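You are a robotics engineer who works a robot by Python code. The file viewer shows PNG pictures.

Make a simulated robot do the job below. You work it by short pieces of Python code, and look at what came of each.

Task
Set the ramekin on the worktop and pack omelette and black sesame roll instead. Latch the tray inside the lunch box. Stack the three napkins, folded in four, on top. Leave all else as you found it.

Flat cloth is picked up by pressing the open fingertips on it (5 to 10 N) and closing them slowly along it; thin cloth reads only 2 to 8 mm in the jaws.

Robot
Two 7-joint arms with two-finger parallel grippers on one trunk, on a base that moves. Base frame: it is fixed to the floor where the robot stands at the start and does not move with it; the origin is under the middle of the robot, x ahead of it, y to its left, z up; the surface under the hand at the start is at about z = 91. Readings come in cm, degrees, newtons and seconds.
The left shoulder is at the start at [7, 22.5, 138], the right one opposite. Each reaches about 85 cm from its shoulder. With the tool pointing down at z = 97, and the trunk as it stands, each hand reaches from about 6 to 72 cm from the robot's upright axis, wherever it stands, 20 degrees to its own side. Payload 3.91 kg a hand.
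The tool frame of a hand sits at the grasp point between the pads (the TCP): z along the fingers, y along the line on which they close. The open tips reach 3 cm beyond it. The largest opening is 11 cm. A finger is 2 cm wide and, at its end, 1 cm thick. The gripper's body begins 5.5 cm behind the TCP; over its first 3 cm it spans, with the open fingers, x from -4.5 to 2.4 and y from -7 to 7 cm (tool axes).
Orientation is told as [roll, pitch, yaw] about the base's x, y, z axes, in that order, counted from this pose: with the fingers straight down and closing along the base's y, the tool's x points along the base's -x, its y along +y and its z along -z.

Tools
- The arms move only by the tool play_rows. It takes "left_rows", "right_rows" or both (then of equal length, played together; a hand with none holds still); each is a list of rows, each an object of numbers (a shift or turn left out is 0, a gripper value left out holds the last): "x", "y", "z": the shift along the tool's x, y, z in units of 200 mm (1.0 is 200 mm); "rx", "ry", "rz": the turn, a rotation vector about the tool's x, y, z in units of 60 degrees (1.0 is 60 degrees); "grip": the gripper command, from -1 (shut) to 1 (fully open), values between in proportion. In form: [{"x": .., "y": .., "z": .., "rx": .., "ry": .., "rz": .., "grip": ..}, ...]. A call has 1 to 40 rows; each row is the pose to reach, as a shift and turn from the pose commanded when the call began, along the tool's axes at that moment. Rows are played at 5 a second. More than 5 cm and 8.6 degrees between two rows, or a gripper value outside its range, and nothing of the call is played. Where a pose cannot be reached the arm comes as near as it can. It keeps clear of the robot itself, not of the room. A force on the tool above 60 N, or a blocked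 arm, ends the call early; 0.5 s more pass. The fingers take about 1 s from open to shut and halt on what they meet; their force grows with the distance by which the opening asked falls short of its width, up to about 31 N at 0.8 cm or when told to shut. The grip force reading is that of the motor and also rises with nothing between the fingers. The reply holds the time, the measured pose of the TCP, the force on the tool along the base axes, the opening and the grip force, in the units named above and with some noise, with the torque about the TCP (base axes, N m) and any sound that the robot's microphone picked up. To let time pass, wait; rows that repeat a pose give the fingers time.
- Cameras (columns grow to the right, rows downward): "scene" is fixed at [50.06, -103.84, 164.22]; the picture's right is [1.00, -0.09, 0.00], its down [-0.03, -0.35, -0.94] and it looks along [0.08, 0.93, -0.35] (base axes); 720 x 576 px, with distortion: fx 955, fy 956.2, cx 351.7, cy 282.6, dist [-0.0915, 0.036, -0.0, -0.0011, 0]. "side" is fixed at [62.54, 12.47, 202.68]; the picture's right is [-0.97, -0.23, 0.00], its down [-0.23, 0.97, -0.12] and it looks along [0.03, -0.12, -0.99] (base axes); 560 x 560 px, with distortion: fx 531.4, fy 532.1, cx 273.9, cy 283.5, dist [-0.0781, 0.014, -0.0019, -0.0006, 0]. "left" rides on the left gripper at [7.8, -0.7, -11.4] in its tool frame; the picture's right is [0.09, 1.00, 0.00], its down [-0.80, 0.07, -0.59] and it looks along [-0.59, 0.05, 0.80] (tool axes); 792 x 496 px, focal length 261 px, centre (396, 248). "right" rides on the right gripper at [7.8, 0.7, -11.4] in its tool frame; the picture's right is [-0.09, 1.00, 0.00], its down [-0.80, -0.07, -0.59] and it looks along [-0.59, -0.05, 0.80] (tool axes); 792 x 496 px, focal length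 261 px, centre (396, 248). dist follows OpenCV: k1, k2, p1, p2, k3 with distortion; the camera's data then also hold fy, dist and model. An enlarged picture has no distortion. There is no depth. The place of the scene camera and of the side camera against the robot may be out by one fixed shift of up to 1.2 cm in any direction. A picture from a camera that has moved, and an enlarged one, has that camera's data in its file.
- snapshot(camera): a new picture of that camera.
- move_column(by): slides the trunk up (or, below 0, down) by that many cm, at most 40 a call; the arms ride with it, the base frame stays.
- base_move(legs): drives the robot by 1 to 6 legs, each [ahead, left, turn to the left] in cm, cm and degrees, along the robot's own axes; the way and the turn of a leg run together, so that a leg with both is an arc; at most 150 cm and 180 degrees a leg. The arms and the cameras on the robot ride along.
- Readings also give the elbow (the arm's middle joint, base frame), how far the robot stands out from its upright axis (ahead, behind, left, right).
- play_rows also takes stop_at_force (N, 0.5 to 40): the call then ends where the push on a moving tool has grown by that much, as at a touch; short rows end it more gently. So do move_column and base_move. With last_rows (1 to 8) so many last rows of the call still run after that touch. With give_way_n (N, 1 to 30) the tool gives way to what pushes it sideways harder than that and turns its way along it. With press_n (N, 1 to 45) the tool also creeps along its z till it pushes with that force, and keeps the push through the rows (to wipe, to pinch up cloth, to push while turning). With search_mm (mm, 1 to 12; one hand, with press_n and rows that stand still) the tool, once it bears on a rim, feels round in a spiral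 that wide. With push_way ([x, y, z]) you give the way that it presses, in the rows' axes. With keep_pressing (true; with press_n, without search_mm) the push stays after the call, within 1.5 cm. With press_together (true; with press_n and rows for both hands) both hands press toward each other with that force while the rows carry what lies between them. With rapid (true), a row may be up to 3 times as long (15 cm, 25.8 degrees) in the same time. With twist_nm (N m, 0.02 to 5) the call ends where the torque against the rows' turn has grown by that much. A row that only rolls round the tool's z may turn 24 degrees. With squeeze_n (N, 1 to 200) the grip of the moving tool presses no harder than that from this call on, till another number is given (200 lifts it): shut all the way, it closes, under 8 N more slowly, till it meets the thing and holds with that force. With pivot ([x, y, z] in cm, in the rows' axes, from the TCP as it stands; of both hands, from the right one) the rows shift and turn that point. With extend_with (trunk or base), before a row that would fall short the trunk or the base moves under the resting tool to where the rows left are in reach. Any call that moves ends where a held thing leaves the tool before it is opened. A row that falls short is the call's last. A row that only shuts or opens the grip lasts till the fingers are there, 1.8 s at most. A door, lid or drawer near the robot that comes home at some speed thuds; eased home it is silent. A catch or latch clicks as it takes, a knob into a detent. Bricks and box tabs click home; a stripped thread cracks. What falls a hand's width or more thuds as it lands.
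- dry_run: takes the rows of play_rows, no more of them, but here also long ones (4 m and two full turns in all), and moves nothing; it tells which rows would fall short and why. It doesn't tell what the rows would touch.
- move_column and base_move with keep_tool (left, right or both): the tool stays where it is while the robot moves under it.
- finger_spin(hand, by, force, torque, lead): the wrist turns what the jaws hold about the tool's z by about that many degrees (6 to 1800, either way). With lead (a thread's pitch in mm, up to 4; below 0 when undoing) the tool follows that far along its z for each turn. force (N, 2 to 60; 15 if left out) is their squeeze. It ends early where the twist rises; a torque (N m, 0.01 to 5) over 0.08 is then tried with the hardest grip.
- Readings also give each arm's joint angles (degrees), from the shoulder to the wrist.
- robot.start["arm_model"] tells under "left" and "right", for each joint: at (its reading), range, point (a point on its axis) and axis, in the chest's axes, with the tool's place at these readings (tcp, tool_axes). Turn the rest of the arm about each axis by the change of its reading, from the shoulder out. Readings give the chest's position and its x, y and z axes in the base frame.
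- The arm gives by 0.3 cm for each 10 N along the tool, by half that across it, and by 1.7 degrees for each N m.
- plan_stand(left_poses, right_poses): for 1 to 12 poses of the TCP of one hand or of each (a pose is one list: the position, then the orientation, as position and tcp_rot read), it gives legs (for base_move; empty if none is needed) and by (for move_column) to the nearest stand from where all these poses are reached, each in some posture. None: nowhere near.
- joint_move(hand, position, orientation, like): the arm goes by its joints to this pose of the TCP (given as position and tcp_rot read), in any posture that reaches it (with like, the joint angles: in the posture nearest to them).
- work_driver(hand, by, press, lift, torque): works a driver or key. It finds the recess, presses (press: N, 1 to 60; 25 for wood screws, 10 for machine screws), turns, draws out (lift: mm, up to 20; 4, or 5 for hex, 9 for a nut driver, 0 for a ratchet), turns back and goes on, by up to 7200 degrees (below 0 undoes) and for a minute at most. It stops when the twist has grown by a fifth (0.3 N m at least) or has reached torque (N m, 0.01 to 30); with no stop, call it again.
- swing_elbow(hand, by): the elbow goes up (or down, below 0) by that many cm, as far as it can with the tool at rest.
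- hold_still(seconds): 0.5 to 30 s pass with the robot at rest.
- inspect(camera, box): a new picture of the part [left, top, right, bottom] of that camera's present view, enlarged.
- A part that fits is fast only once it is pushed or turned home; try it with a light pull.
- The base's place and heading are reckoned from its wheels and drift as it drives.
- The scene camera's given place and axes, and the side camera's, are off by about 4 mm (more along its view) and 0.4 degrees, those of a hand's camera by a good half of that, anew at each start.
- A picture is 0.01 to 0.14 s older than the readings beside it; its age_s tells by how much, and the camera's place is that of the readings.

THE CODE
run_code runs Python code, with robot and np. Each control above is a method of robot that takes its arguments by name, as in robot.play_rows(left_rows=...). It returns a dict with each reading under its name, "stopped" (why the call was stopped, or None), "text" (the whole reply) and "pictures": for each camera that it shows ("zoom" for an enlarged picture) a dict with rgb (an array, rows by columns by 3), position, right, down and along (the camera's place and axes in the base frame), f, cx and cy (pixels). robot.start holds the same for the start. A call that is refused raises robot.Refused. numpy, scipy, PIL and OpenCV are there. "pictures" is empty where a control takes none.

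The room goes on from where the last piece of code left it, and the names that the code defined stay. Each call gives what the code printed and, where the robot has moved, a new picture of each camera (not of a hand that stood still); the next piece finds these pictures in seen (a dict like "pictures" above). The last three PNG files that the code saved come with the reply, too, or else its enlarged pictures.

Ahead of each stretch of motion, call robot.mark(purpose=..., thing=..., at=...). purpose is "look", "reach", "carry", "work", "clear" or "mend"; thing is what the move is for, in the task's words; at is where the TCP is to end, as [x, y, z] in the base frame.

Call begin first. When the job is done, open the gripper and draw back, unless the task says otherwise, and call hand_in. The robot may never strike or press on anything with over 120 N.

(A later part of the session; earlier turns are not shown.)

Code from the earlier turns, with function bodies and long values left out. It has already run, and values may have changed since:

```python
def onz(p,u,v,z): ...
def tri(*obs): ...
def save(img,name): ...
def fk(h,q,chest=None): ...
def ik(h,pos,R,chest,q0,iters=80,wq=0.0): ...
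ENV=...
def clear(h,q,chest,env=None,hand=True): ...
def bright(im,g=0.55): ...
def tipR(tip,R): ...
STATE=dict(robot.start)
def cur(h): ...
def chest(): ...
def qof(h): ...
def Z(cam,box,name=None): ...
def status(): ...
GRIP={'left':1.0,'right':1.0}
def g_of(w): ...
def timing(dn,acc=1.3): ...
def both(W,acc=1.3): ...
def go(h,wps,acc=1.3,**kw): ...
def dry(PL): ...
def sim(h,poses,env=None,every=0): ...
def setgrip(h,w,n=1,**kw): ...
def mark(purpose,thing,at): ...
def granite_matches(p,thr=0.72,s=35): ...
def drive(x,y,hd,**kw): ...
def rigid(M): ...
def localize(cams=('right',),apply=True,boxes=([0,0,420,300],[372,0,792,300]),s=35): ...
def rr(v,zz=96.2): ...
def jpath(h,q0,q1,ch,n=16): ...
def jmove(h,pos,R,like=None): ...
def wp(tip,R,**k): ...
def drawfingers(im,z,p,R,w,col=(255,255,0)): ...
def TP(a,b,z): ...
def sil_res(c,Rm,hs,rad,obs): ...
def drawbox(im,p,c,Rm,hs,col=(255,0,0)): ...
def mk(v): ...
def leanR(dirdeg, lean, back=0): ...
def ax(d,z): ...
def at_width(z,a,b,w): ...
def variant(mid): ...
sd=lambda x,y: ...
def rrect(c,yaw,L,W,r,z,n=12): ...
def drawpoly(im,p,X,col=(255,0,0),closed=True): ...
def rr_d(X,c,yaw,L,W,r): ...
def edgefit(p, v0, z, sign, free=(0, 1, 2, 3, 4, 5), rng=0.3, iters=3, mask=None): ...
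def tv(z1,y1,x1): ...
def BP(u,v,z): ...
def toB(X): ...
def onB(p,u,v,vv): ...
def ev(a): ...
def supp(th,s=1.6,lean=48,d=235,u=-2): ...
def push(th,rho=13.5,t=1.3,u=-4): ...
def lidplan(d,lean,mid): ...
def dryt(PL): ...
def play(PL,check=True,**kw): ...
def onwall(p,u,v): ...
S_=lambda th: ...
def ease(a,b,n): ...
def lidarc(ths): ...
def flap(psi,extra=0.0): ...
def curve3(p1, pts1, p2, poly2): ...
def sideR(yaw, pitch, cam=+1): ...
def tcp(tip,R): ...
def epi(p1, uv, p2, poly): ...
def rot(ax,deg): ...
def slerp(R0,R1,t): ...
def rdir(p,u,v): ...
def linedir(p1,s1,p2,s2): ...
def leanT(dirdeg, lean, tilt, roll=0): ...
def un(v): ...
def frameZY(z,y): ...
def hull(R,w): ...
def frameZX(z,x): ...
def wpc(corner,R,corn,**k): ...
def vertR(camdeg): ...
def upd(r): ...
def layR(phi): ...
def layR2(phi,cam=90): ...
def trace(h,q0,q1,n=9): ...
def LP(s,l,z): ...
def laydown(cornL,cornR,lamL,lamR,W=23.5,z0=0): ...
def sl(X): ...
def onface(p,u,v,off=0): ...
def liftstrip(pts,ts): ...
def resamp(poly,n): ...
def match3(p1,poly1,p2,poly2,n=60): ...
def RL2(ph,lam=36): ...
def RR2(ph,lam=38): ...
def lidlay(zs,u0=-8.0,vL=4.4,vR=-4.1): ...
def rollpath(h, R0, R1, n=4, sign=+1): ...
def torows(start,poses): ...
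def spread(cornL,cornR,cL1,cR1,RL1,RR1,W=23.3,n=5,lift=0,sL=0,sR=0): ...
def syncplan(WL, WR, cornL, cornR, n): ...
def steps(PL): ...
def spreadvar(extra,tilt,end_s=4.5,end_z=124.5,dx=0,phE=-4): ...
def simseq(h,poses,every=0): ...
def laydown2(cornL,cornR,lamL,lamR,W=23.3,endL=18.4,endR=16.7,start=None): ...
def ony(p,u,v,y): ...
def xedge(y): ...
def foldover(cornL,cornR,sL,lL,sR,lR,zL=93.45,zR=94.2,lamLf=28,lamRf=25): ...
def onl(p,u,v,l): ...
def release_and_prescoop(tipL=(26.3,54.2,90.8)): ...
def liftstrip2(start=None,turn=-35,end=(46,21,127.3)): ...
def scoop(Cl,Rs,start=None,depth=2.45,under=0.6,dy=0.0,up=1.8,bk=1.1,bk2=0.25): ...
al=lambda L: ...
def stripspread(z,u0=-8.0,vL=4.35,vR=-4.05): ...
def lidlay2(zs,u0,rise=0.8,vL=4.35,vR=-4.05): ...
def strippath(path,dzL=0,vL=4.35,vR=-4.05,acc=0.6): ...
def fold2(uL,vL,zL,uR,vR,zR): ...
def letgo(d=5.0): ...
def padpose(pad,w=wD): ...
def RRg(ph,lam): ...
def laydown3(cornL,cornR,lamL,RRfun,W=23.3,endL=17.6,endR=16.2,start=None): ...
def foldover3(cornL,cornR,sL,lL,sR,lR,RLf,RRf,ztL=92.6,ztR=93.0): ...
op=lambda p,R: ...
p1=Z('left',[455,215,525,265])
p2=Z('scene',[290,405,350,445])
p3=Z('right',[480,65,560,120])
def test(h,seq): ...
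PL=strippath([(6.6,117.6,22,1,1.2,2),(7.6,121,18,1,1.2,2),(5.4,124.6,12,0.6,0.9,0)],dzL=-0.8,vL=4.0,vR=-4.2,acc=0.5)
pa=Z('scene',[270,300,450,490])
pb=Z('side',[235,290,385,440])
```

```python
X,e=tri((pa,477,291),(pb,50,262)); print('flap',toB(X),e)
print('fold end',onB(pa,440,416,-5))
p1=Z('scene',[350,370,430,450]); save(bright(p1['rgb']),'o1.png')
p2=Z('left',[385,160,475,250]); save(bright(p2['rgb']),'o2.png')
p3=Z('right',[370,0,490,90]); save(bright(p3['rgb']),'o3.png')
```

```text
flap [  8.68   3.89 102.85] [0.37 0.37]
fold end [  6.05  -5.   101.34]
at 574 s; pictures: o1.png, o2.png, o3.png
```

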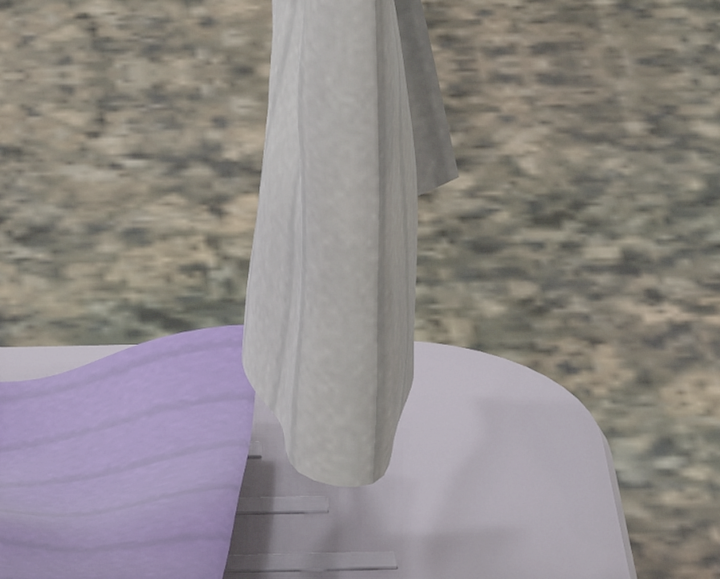

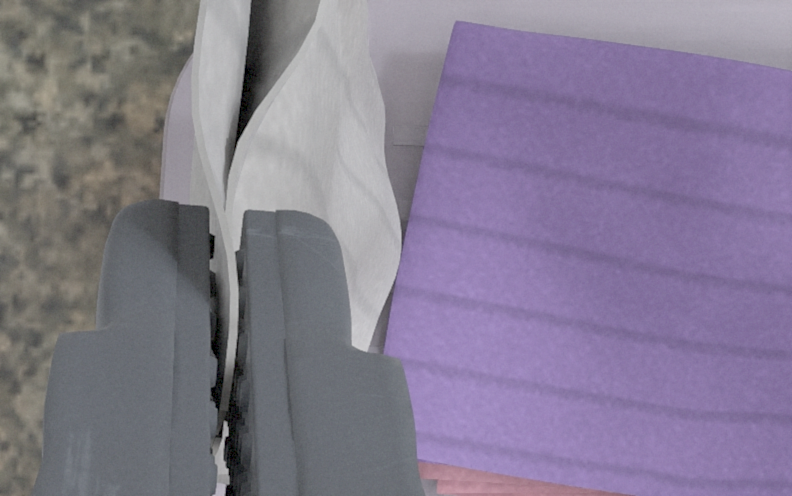

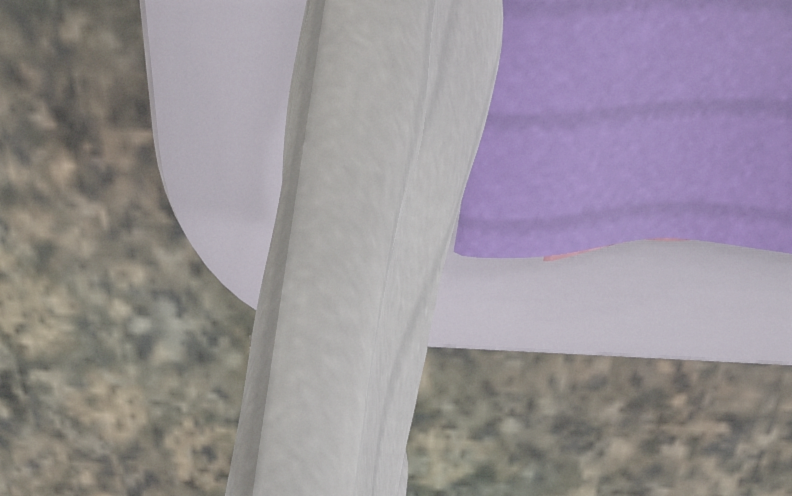

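```python
mark('carry','grey napkin',BP(-8.5,0,114.5))
PL=strippath([(5.1,122.9,9,1,1.0,0.8),(0.9,121.1,2,1,1.3,2),(-3.8,117.6,-5,1,1.4,2),(-8.6,112.6,-11,0.8,1.4,0)],dzL=-0.5,vL=3.8,vR=-4.4)
steps(PL); sim('right',PL['right']); play(PL); status()
pa=Z('scene',[240,320,410,490]); save(pa['rgb'],'o1.png')
pb=Z('side',[235,290,385,440]); save(pb['rgb'],'o2.png')
```

```text
left max step 1.38 2.17
right max step 1.38 2.12
sim right 15 rows; end q [ 92.  37. -95.  81. -63.  35.  56.] maxerr 0.02 clear (9.8, 'shelf', 'body', 2)
left pos [ 49.66  19.   114.59] rpy [13.2 35.3 94.9] w 0.22 ff 31.1 F [-1.5, 4.1, 3.4] q [95, 32, -100, 79, -60, 36, -122] elb [ 30.  52. 140.]
right pos [ 49.02   7.32 114.88] rpy [ 13.9 -37.3  78.5] w 0.22 ff 31.0 F [2.2, 0.1, 1.8] q [92, 37, -95, 81, -63, 34, 56] elb [ 26. -24. 138.]
base [-4.68, 15.81, -2.8] chest z 138.02 t 578.3 stopped None
at 578 s; pictures: scene, right, left, side, o1.png, o2.png
```

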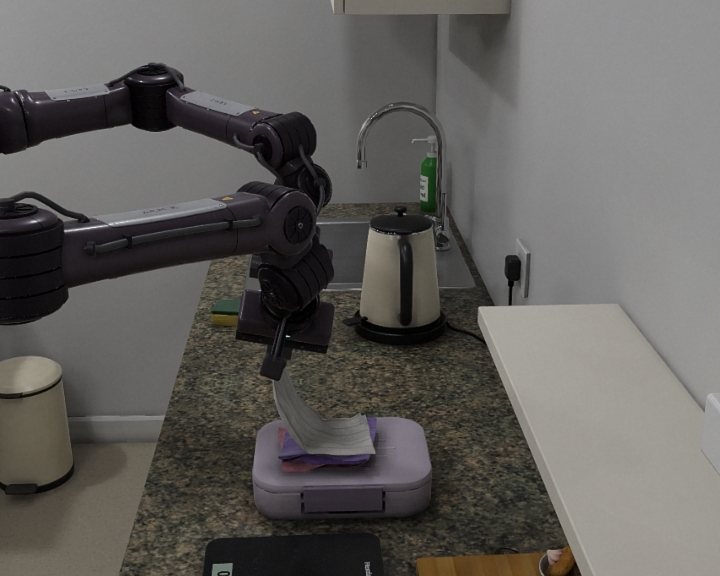

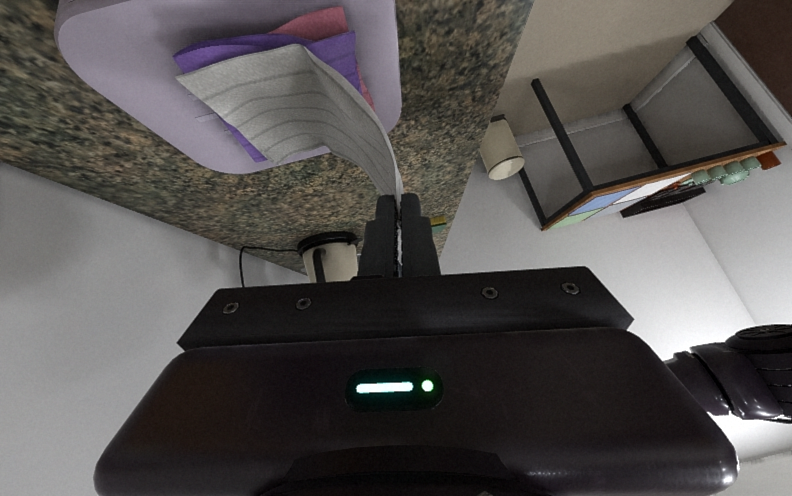

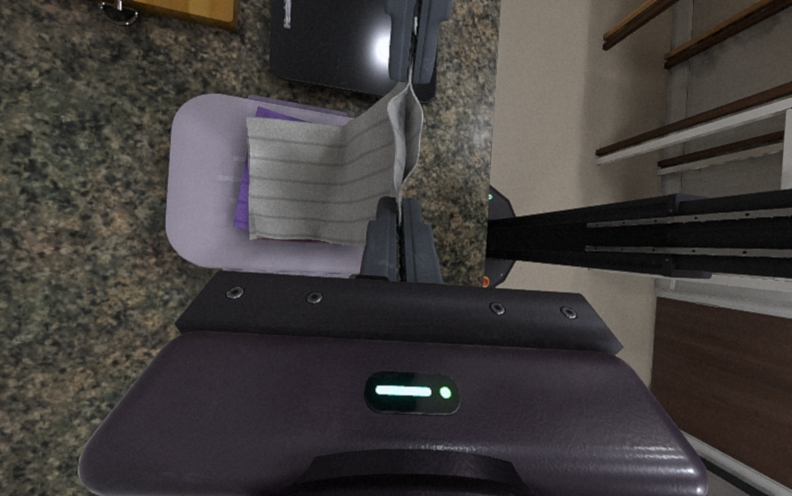

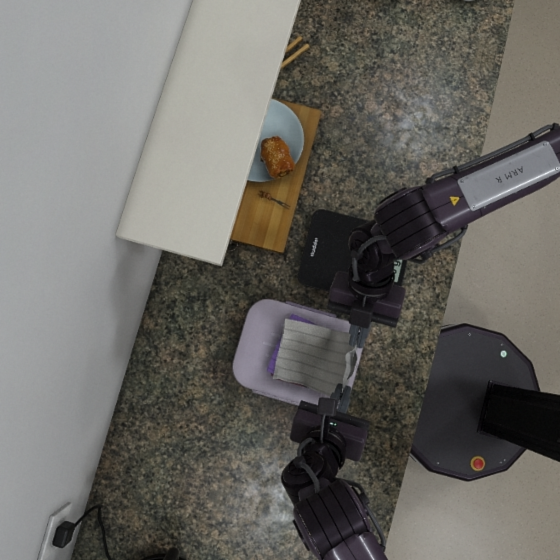

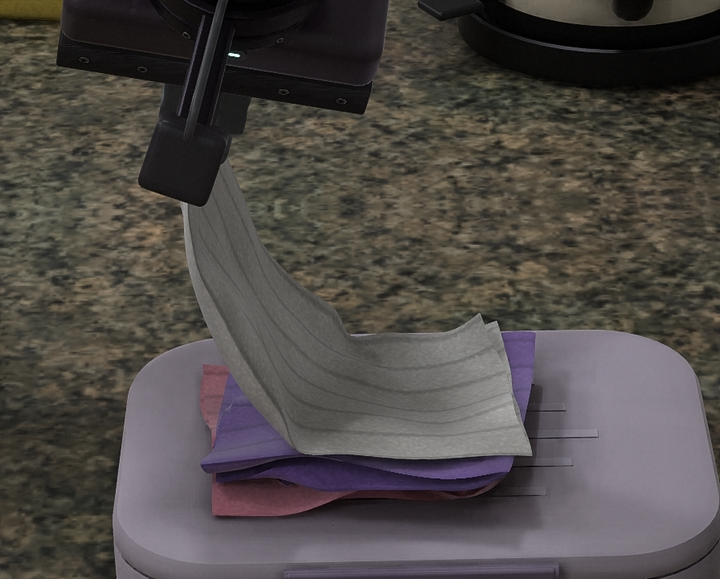

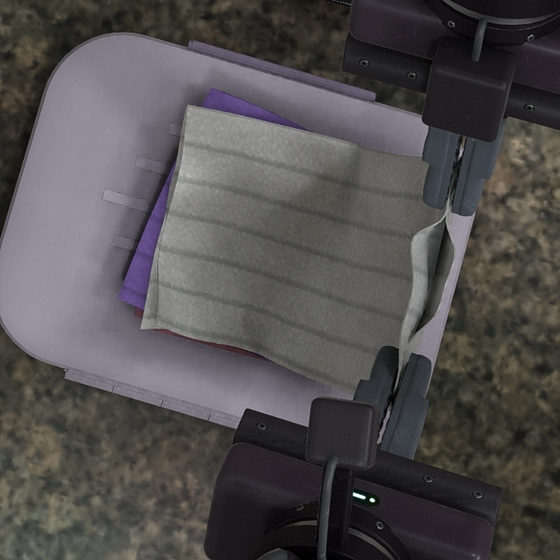

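```python
for nm,(a,b) in {'L low':((497,320),(141,329)),'L up':((481,313),(157,329)),'R':((531,455),(187,105)),'R knee':((295,452),(357,145))}.items():
    X,e=tri((pa,*a),(pb,*b)); print(nm,toB(X),e)
for h in ('left','right'):
    p,R=cur(h); print(h,toB(p+3*R[:,2]))
```

```text
L low [ 3.63  6.01 98.84] [0.03 0.03]
L up [ 2.89  5.75 99.33] [0.09 0.09]
R [ 4.55 -5.95 99.32] [0.02 0.02]
R knee [-4.66 -6.42 99.93] [0.05 0.05]
left [ -8.56   3.7  112.21]
right [ -8.57  -4.37 112.56]
at 578 s; pictures: none, as the robot has not moved
```

```python
def fold3(eL,eR,phL,phR):
    pL,RL=cur('left'); pR,RR=cur('right'); a=toB(pL+3*RL[:,2]); b=toB(pR+3*RR[:,2]); RLf=RL2(phL,32); RRf=RR2(phR,30)
    def arc(a,e_,R0,Rf):
        out=[]
        for fu,fz,t in ((0.36,0.14,0.3),(0.74,0.48,0.65),(1,1,1)):
            out.append(wp(BP(a[0]+(e_[0]-a[0])*fu,a[1]+(e_[1]-a[1])*t,a[2]+(e_[2]-a[2])*fz),slerp(R0,Rf,t),w=0,v=1.3,r=3))
        return out
    return both({'left':arc(a,eL,RL,RLf),'right':arc(b,eR,RR,RRf)},acc=0.5)
for ph in (-14,-17,-20):
    PL=fold3((0.8,4.1,102.3),(1.8,-4.2,103.1),ph-2,ph)
    print(ph); sim('left',PL['left']); sim('right',PL['right']); print(dryt(PL))
```

```text
-14
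sim left 13 rows; end q [  84.   -4. -138.   18.  -42.   75. -122.] maxerr 0.02 clear (10.0, 'box', 'body', 12)
sim right 13 rows; end q [  86.   -3. -136.   18.  -48.   73.   53.] maxerr 0.02 clear (4.6, 'shelf', 'j6', 12)
every row is in reach
-17
sim left 13 rows; end q [  81.   -6. -144.   12.  -32.   83. -111.] maxerr 0.02 clear (9.6, 'box', 'body', 12)
sim right 13 rows; end q [  83.   -5. -143.   13.  -38.   81.   63.] maxerr 0.02 clear (3.9, 'shelf', 'j6', 12)
every row is in reach
-20
sim left 13 rows; end q [  78.   -5. -147.    8.   -9.   88.  -90.] maxerr 0.02 clear (9.2, 'box', 'body', 12)
sim right 13 rows; end q [  82.   -4. -147.   11.  -22.   86.   78.] maxerr 0.02 clear (3.3, 'shelf', 'j6', 12)
left hand would fall short: row 13 (row 13: joint 3 at its end (1 is at the shoulder); short by 0.6 cm and 1.0 degrees; the last pose is in reach with the trunk moved by -5.0 cm; with extend_with the robot looks for a place from which the rows are in reach)
right hand would fall short: row 13 (row 13: joint 3 at its end (1 is at the shoulder); short by 0.5 cm and 0.0 degrees; another posture of the arm reaches the last pose; with extend_with the robot looks for a place from which the rows are in reach)
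at 578 s; pictures: scene, side
```

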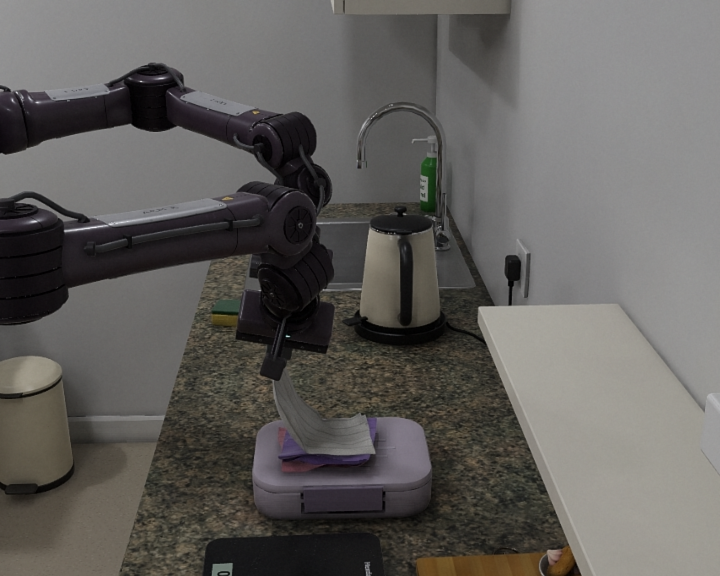

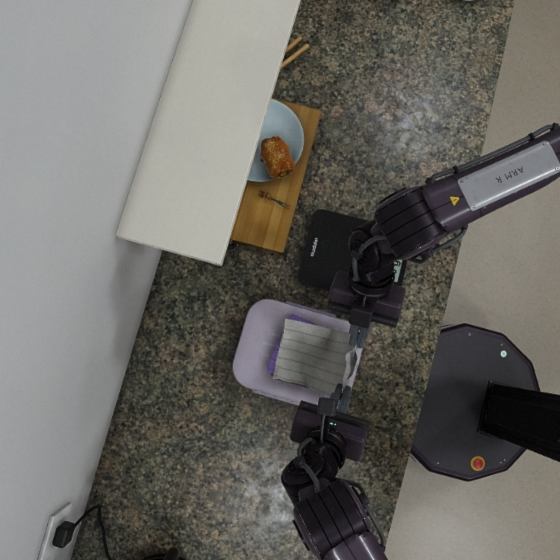

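```python
PL=fold3((0.8,4.1,102.3),(1.8,-4.2,103.1),-15,-13)
mark('work','grey napkin',BP(1.5,0,105))
steps(PL); play(PL); status()
pa=Z('scene',[262,370,402,490]); save(pa['rgb'],'o1.png')
pb=Z('side',[235,290,385,440]); save(pb['rgb'],'o2.png')
```

```text
left max step 1.24 0.59
right max step 1.26 0.79
left pos [ 59.2   18.59 104.75] rpy [17.9 31.1 96.3] w 0.22 ff 31.3 F [1.4, 0.2, 2.8] q [85, -3, -135, 19, -46, 73, -126] elb [ 32.  34. 134.]
right pos [ 59.51   7.18 105.66] rpy [ 14.9 -28.9  79.7] w 0.22 ff 30.8 F [2.0, 3.8, -0.1] q [87, -2, -133, 21, -51, 69, 50] elb [ 31.  -5. 135.]
base [-4.68, 15.81, -2.8] chest z 137.94 t 582.3 stopped None
at 582 s; pictures: scene, right, left, side, o1.png, o2.png
```

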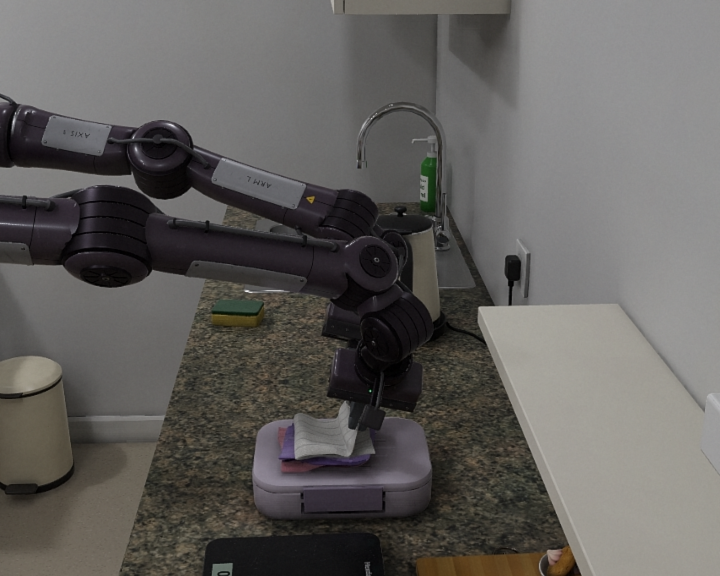

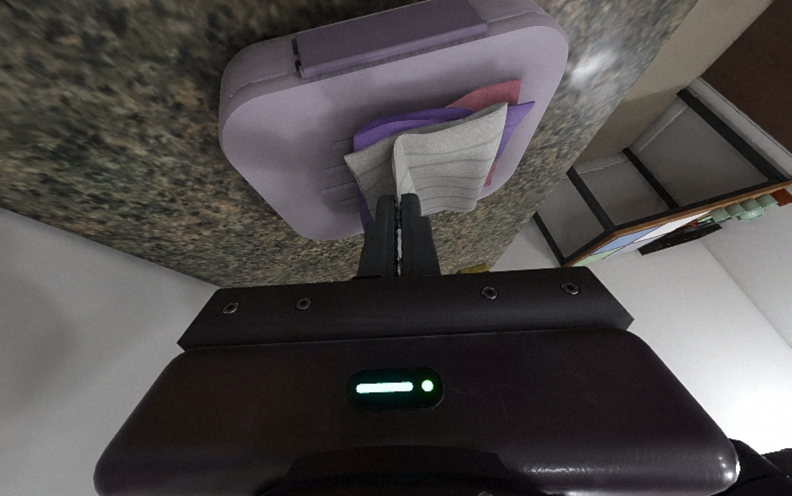

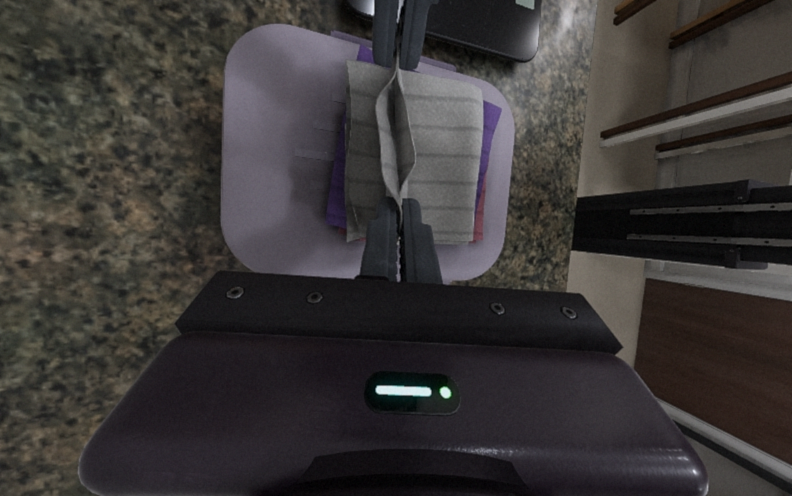

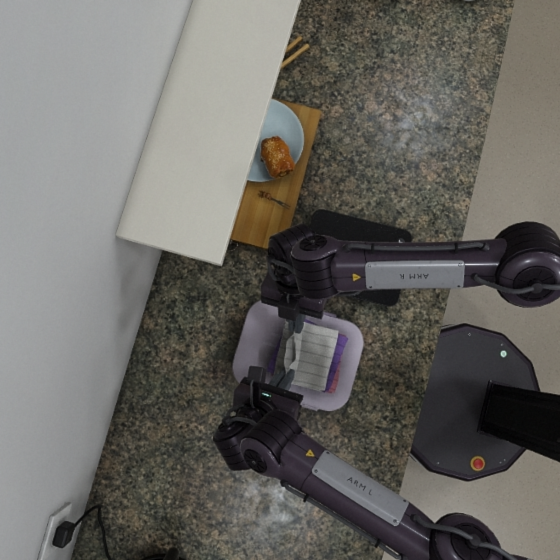

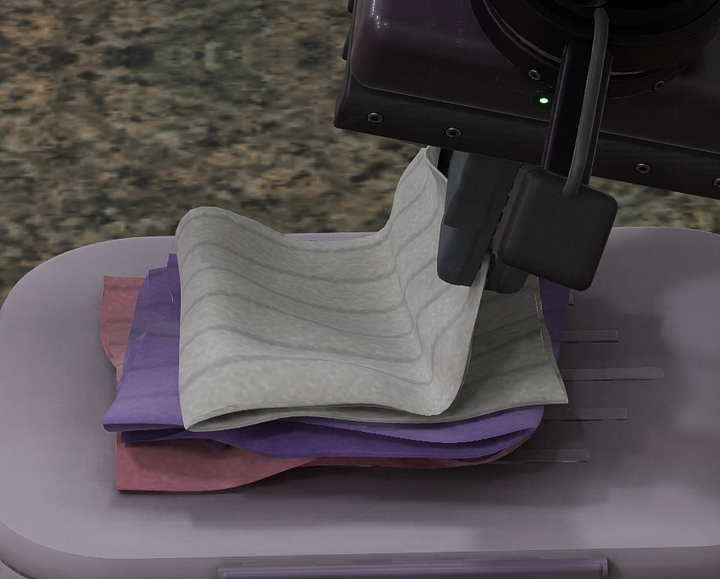

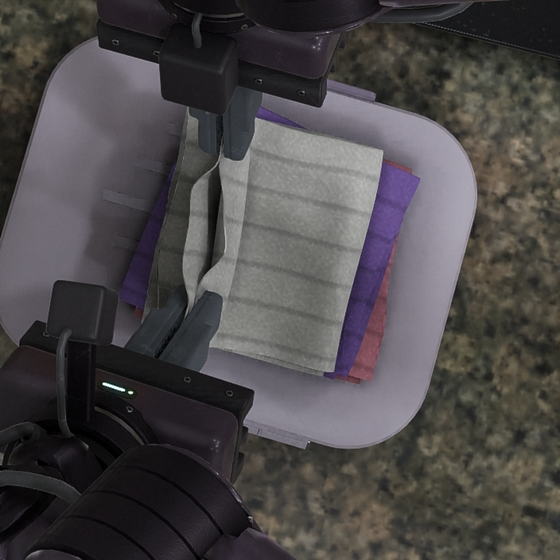

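```python
X,e=tri((pa,187,428),(pb,383,150)); print('fold R',toB(X),e)
X,e=tri((pa,178,232),(pb,335,372)); print('fold L',toB(X),e)
for px in [(300,403),(400,408),(438,414),(457,395),(480,300),(567,403)]: print(px,onB(pa,*px,-5.9))
for px in [(205,207),(300,238),(360,240),(385,230),(400,178),(425,147)]: print(px,onB(pa,*px,5.5))
p1=Z('right',[320,70,540,210]); save(bright(p1['rgb']),'o1.png')
p2=Z('left',[320,40,520,270]); save(bright(p2['rgb']),'o2.png')
```

```text
fold R [-6.05 -6.61 99.19] [0.02 0.02]
fold L [-6.72  5.28 98.82] [0.08 0.08]
(300, 403) [-2.91 -5.9  99.49]
(400, 408) [-0.14 -5.9  99.27]
(438, 414) [ 0.91 -5.9  99.06]
(457, 395) [ 1.44 -5.9  99.65]
(480, 300) [  2.09  -5.9  102.63]
(567, 403) [ 4.5  -5.9  99.33]
(205, 207) [-5.82  5.5  99.52]
(300, 238) [-2.99  5.5  98.41]
(360, 240) [-1.18  5.5  98.31]
(385, 230) [-0.42  5.5  98.63]
(400, 178) [  0.05   5.5  100.38]
(425, 147) [  0.81   5.5  101.41]
at 582 s; pictures: o1.png, o2.png
```

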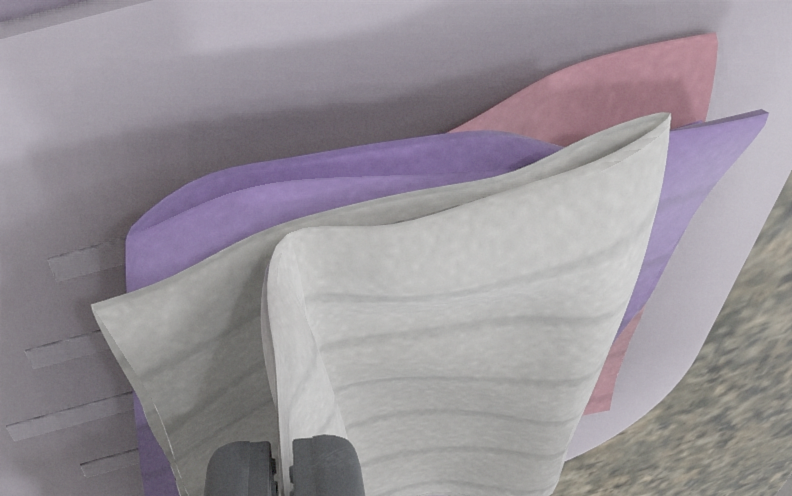

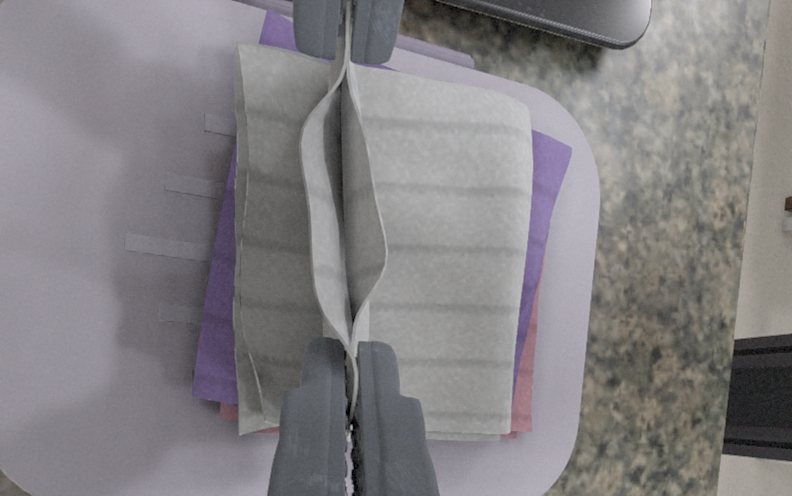

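```python
W={'left':[wp(BP(2.3,4.15,100.7),RL2(-10,32),w=0,v=0.7,r=0.5),wp(BP(0.6,4.15,100.4),RL2(-13,32),w=0,v=0.5)],
   'right':[wp(BP(3.2,-4.25,101.5),RR2(-9,30),w=0,v=0.7,r=0.5),wp(BP(1.7,-4.25,101.2),RR2(-12,30),w=0,v=0.5)]}
PL=both(W,acc=0.4); steps(PL); sim('right',PL['right']); sim('left',PL['left'])
mark('work','grey napkin',BP(1.5,0,103.5))
play(PL); status()
pa=Z('scene',[262,370,402,490]); save(pa['rgb'],'o1.png')
pb=Z('side',[235,290,385,440]); save(pb['rgb'],'o2.png')
p1=Z('right',[300,60,560,230]); save(bright(p1['rgb']),'o3.png')
```

```text
left max step 0.69 1.78
right max step 0.64 1.28
sim right 6 rows; end q [  85.   -2. -132.   20.  -50.   67.   49.] maxerr 0.01 clear (4.9, 'shelf', 'j6', 0)
sim left 6 rows; end q [  83.   -2. -131.   20.  -48.   67. -130.] maxerr 0.02 clear (8.5, 'box', 'body', 5)
left pos [ 58.9   18.72 102.87] rpy [14.9 31.  94.7] w 0.22 ff 31.3 F [2.1, -2.3, 3.5] q [85, 1, -130, 26, -44, 64, -126] elb [ 32.  36. 134.]
right pos [ 59.4    7.24 103.68] rpy [ 13.8 -29.3  80.1] w 0.22 ff 30.8 F [1.1, 5.0, 0.7] q [84, -2, -132, 20, -50, 66, 48] elb [ 31.  -5. 134.]
base [-4.68, 15.81, -2.8] chest z 137.96 t 583.9 stopped None
at 584 s; pictures: scene, right, left, side, o1.png, o2.png, o3.png
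```

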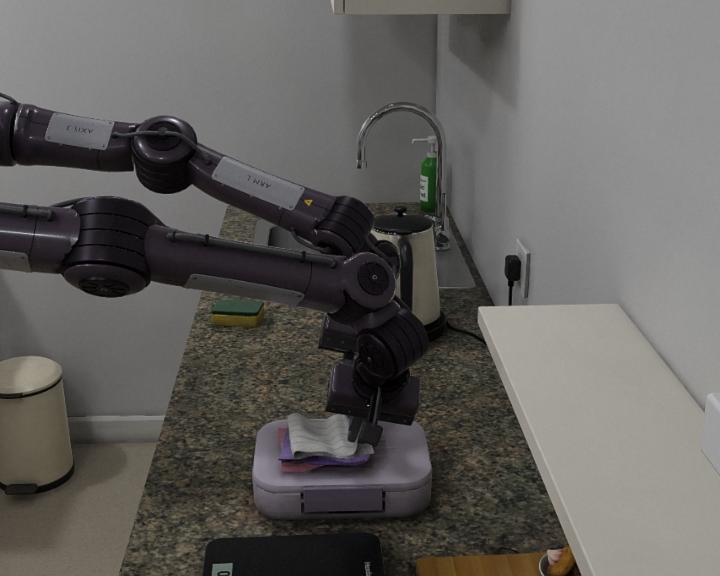

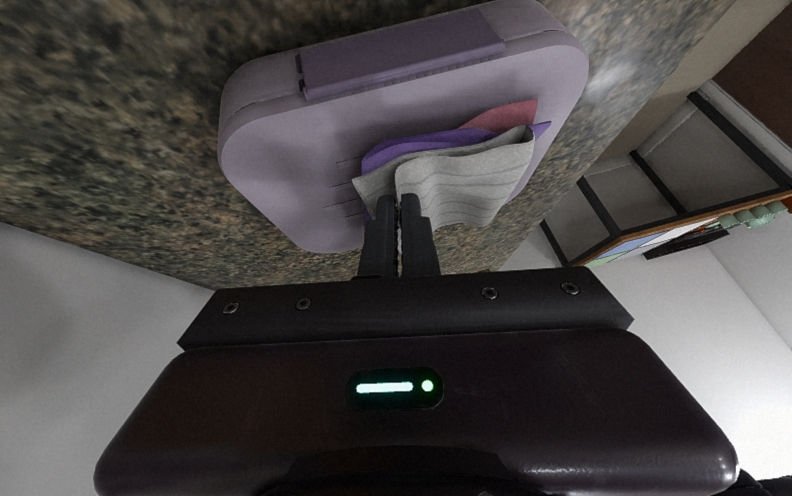

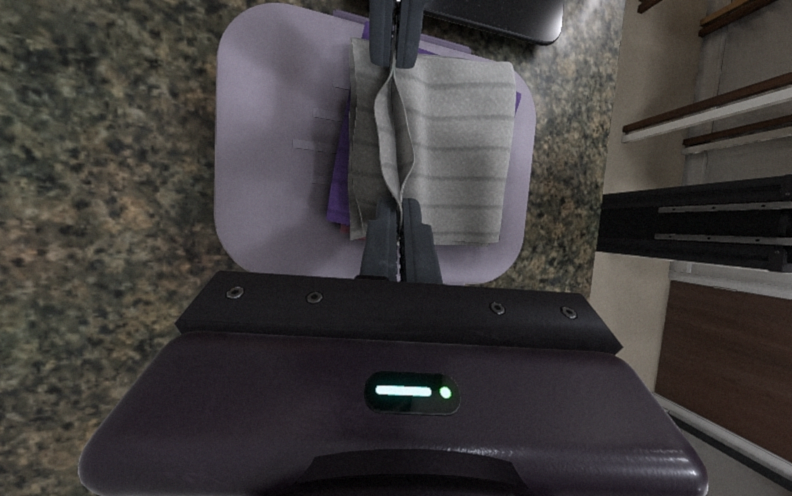

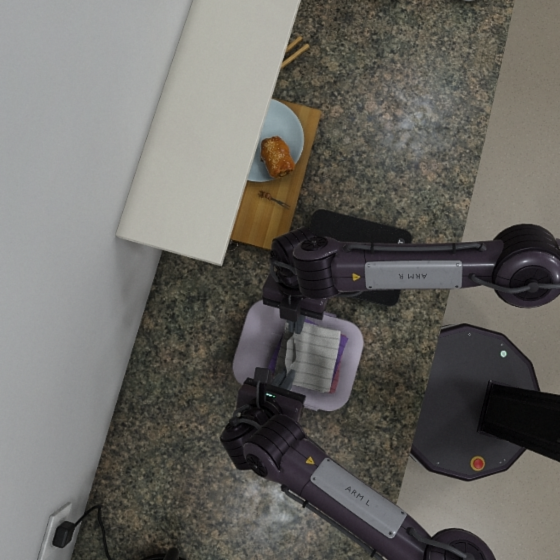

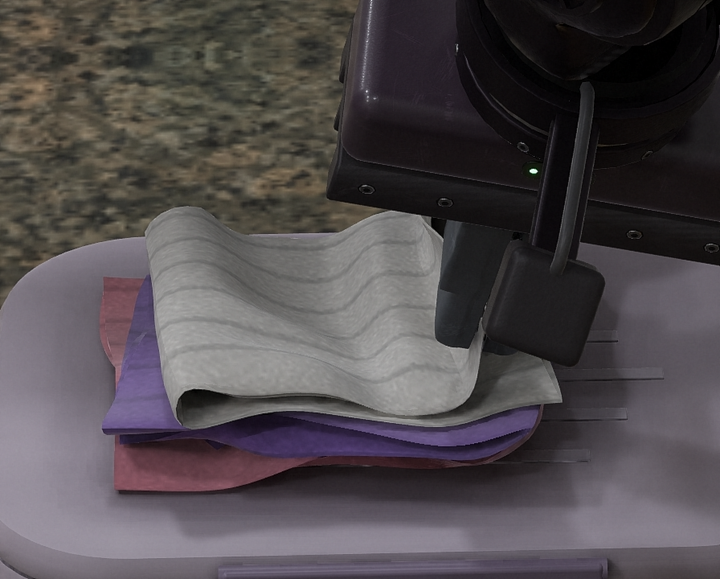

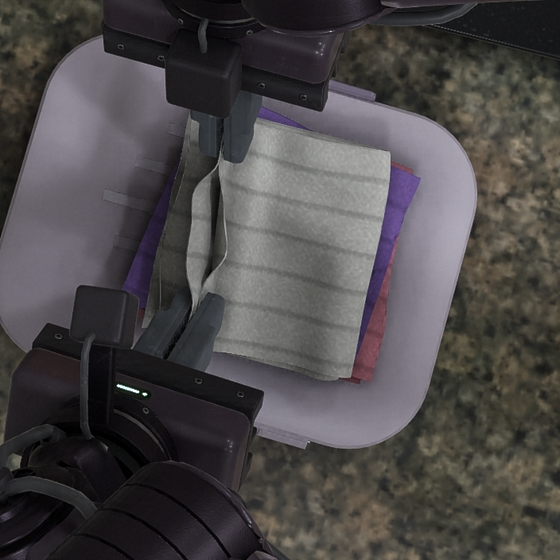

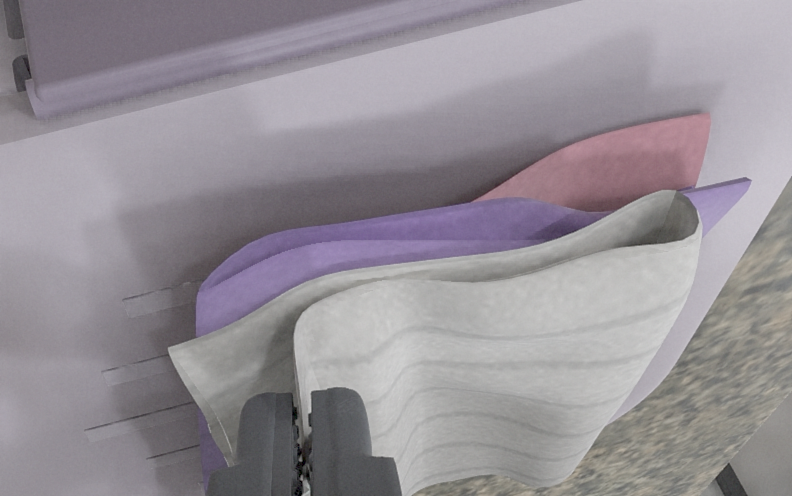

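```python
out={}
Wp={'left':[wp(BP(3.2,4.5,100.9),RL2(-4,32),w=1.6,v=0.9,r=1),wp(BP(4.4,6.5,104.3),RL2(8,32),w=1.6,v=1.3)],
    'right':[wp(BP(4.3,-4.6,101.7),RR2(-3,30),w=1.6,v=0.9,r=1),wp(BP(5.2,-6.3,105.0),RR2(8,30),w=1.6,v=1.3)]}
for h in Wp: GRIP[h]=g_of(1.5)
PLb=both(Wp,acc=0.6)
for h in Wp:
    p,R=cur(h); out[h]=[(p,R,g_of(1.5))]*3+PLb[h]; GRIP[h]=-1
steps(out); sim('right',out['right'])
mark('clear','grey napkin',BP(4.8,0,107))
play(out); status()
pa=Z('scene',[262,370,402,490]); save(pa['rgb'],'o1.png')
pb=Z('side',[235,290,385,440]); save(pb['rgb'],'o2.png')
```

```text
left max step 1.19 3.78
right max step 1.14 3.66
sim right 10 rows; end q [  87.   20. -100.   49.  -56.   26.   35.] maxerr 0.01 clear (5.3, 'shelf', 'j6', 0)
left pos [ 62.03  21.15 106.74] rpy [-8.7 31.5 82.3] w 1.53 ff 0.1 F [-0.1, 3.1, 1.9] q [91, 19, -114, 53, -42, 35, -134] elb [ 32.  46. 138.]
right pos [ 61.87   5.02 107.64] rpy [ -9.5 -29.8  91.7] w 1.53 ff 0.0 F [-0.2, 0.8, -1.6] q [85, 20, -96, 48, -58, 23, 32] elb [ 29. -16. 135.]
base [-4.68, 15.81, -2.8] chest z 137.99 t 588.5 stopped None
at 588 s; pictures: scene, right, left, side, o1.png, o2.png
```

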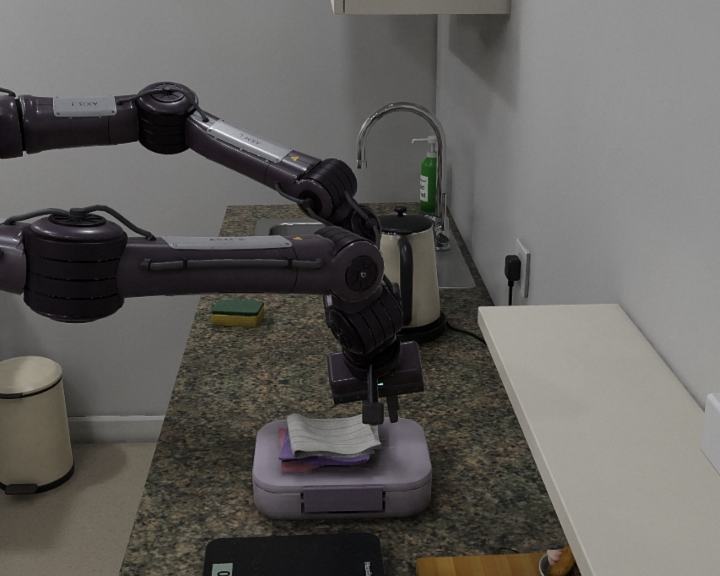

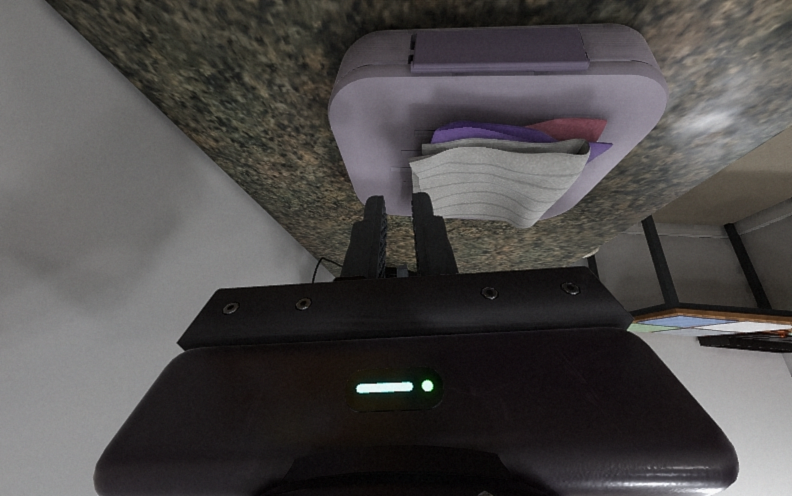

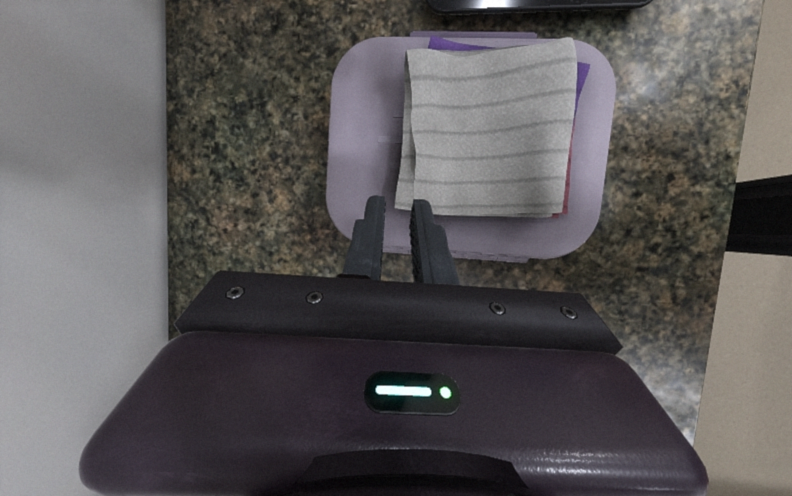

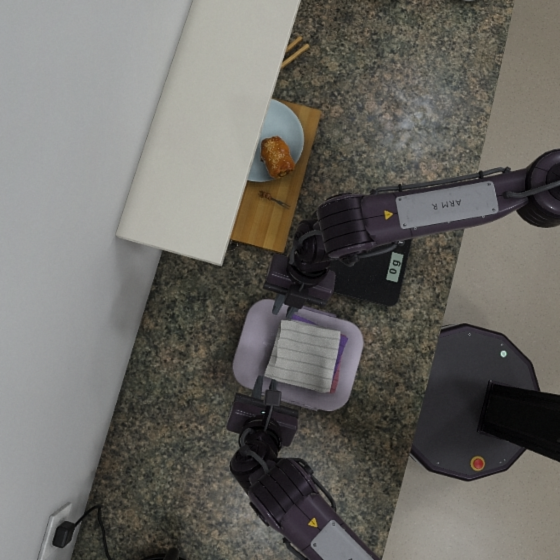

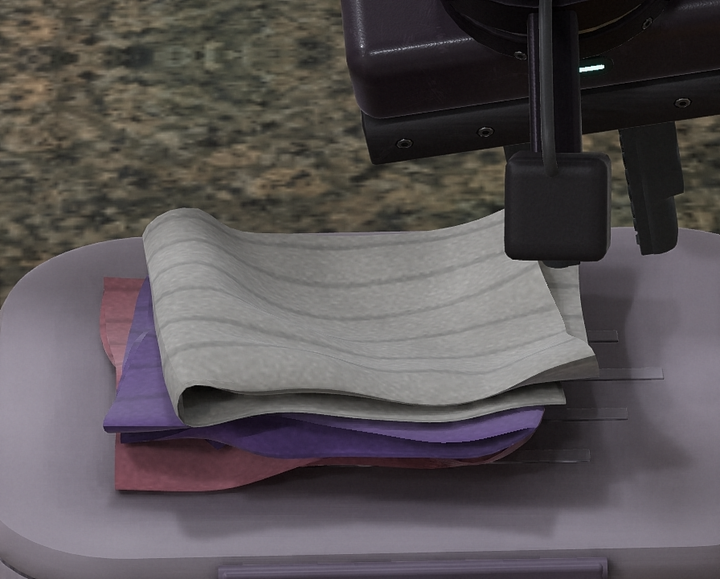

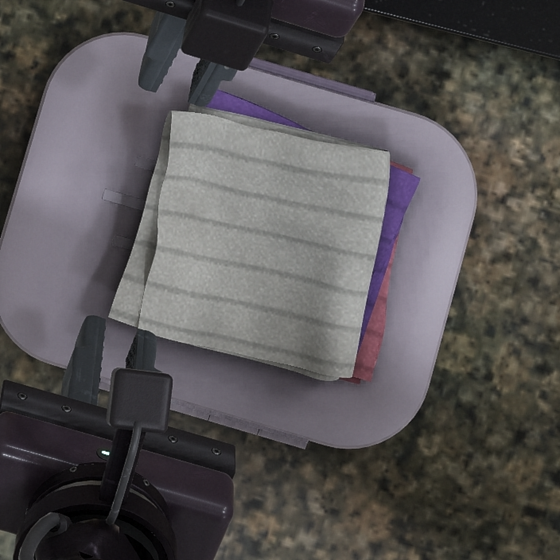

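```python
pl=Z('left',[370,20,620,240]); save(bright(pl['rgb']),'o1.png')
pr=Z('right',[390,100,630,245]); save(bright(pr['rgb']),'o2.png')
X,e=tri((pa,598,374),(pb,172,111)); print('top R',toB(X),e)
X,e=tri((pa,566,403),(pb,190,107)); print('low R',toB(X),e)
X,e=tri((pa,190,387),(pb,380,150)); print('loop R',toB(X),e)
print('loop L',onB(pa,185,208,5.3))
print('3rd L',toB(onz(pb,109,318,99.3)),'4th L',toB(onz(pb,139,328,99.8)))
```

```text
top R [ 5.32 -5.4  99.94] [0.07 0.07]
low R [ 4.43 -5.9  99.34] [0.04 0.04]
loop R [ -5.85  -6.49 100.4 ] [0.06 0.06]
loop L [-6.41  5.3  99.61]
3rd L [ 5.38  5.92 99.3 ] 4th L [ 3.73  5.94 99.8 ]
at 588 s; pictures: o1.png, o2.png
```

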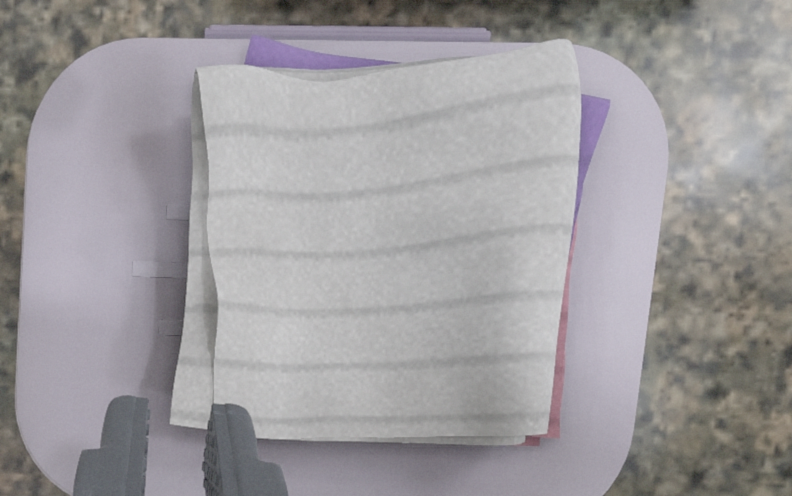

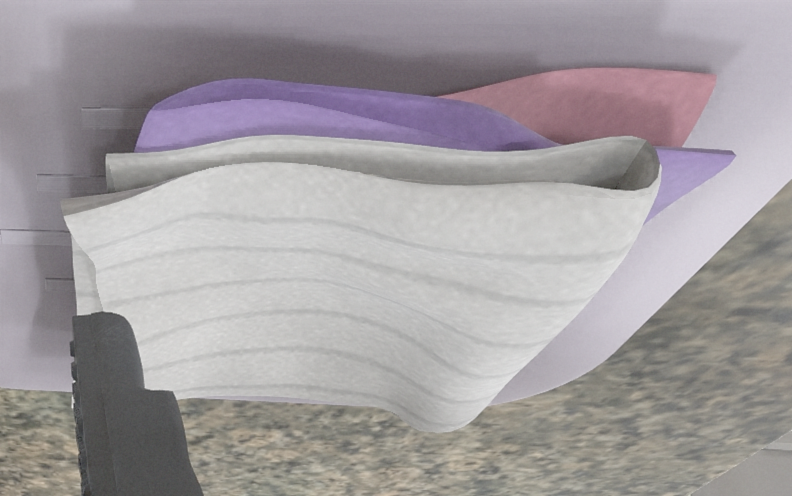

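```python
RLp=RL2(5,31); RRp=RR2(5,30)
W={'left':[wp(BP(-5.6,3.9,103.0),RLp,w=0.8,v=2.2,r=1.5),wp(BP(-5.6,3.9,99.0),RLp,w=0.8,v=0.8)],
   'right':[wp(BP(-4.9,-4.4,103.4),RRp,w=0.8,v=2.2,r=1.5),wp(BP(-4.9,-4.4,99.2),RRp,w=0.8,v=0.8)]}
PL=both(W,acc=0.8); steps(PL); print(hull(RLp,0.8)['tip'],hull(RRp,0.8)['tip'])
PL={h:v+[v[-1]] for h,v in PL.items()}
mark('work','grey napkin',BP(-5.2,0,101.7))
r=play(PL); status()
W={'left':[wp(BP(-5.6,3.9,102.5),RLp,w=0.8,v=1.4,r=1.5),wp(BP(-9,11,110),RL2(12,31),w=5,v=2.5)],
   'right':[wp(BP(-4.9,-4.4,102.8),RRp,w=0.8,v=1.4,r=1.5),wp(BP(-9,-11,110),RR2(12,30),w=5,v=2.5)]}
mark('clear','grey napkin',BP(-9,0,112.5))
PL=both(W,acc=0.9); steps(PL); play(PL); status()
pa=Z('scene',[262,380,402,490]); save(pa['rgb'],'o1.png')
pb=Z('side',[235,290,385,440]); save(pb['rgb'],'o2.png')
```

```text
left max step 2.04 0.5
right max step 2.08 0.66
[-1.3  0.9 -0.6] [-1.4 -0.8 -0.6]
left pos [ 51.98  18.74 101.53] rpy [-6.2 30.8 84. ] w 0.85 ff 0.1 F [0.0, 1.8, 4.1] q [86, 30, -109, 78, -41, 16, -129] elb [ 30.  51. 135.]
right pos [ 52.04   7.49 101.79] rpy [ -5.5 -29.9  89.5] w 0.84 ff 0.1 F [2.0, -0.3, 0.4] q [75, 32, -90, 76, -55, 9, 42] elb [ 26. -22. 131.]
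base [-4.68, 15.81, -2.8] chest z 137.83 t 591.6 stopped None
left max step 2.29 1.47
right max step 2.28 1.49
left pos [ 48.67  26.23 112.57] rpy [-14.   30.5  79.9] w 5.05 ff 0.1 F [1.6, 1.2, 0.7] q [98, 52, -106, 102, -48, 14, -129] elb [ 24.  60. 140.]
right pos [ 47.22   1.17 112.52] rpy [-14.  -29.3  94.2] w 5.11 ff 0.1 F [1.2, 0.7, -0.7] q [82, 54, -84, 102, -60, 7, 46] elb [ 19. -30. 136.]
base [-4.68, 15.81, -2.8] chest z 138.03 t 594.2 stopped None
at 594 s; pictures: scene, right, left, side, o1.png, o2.png
```

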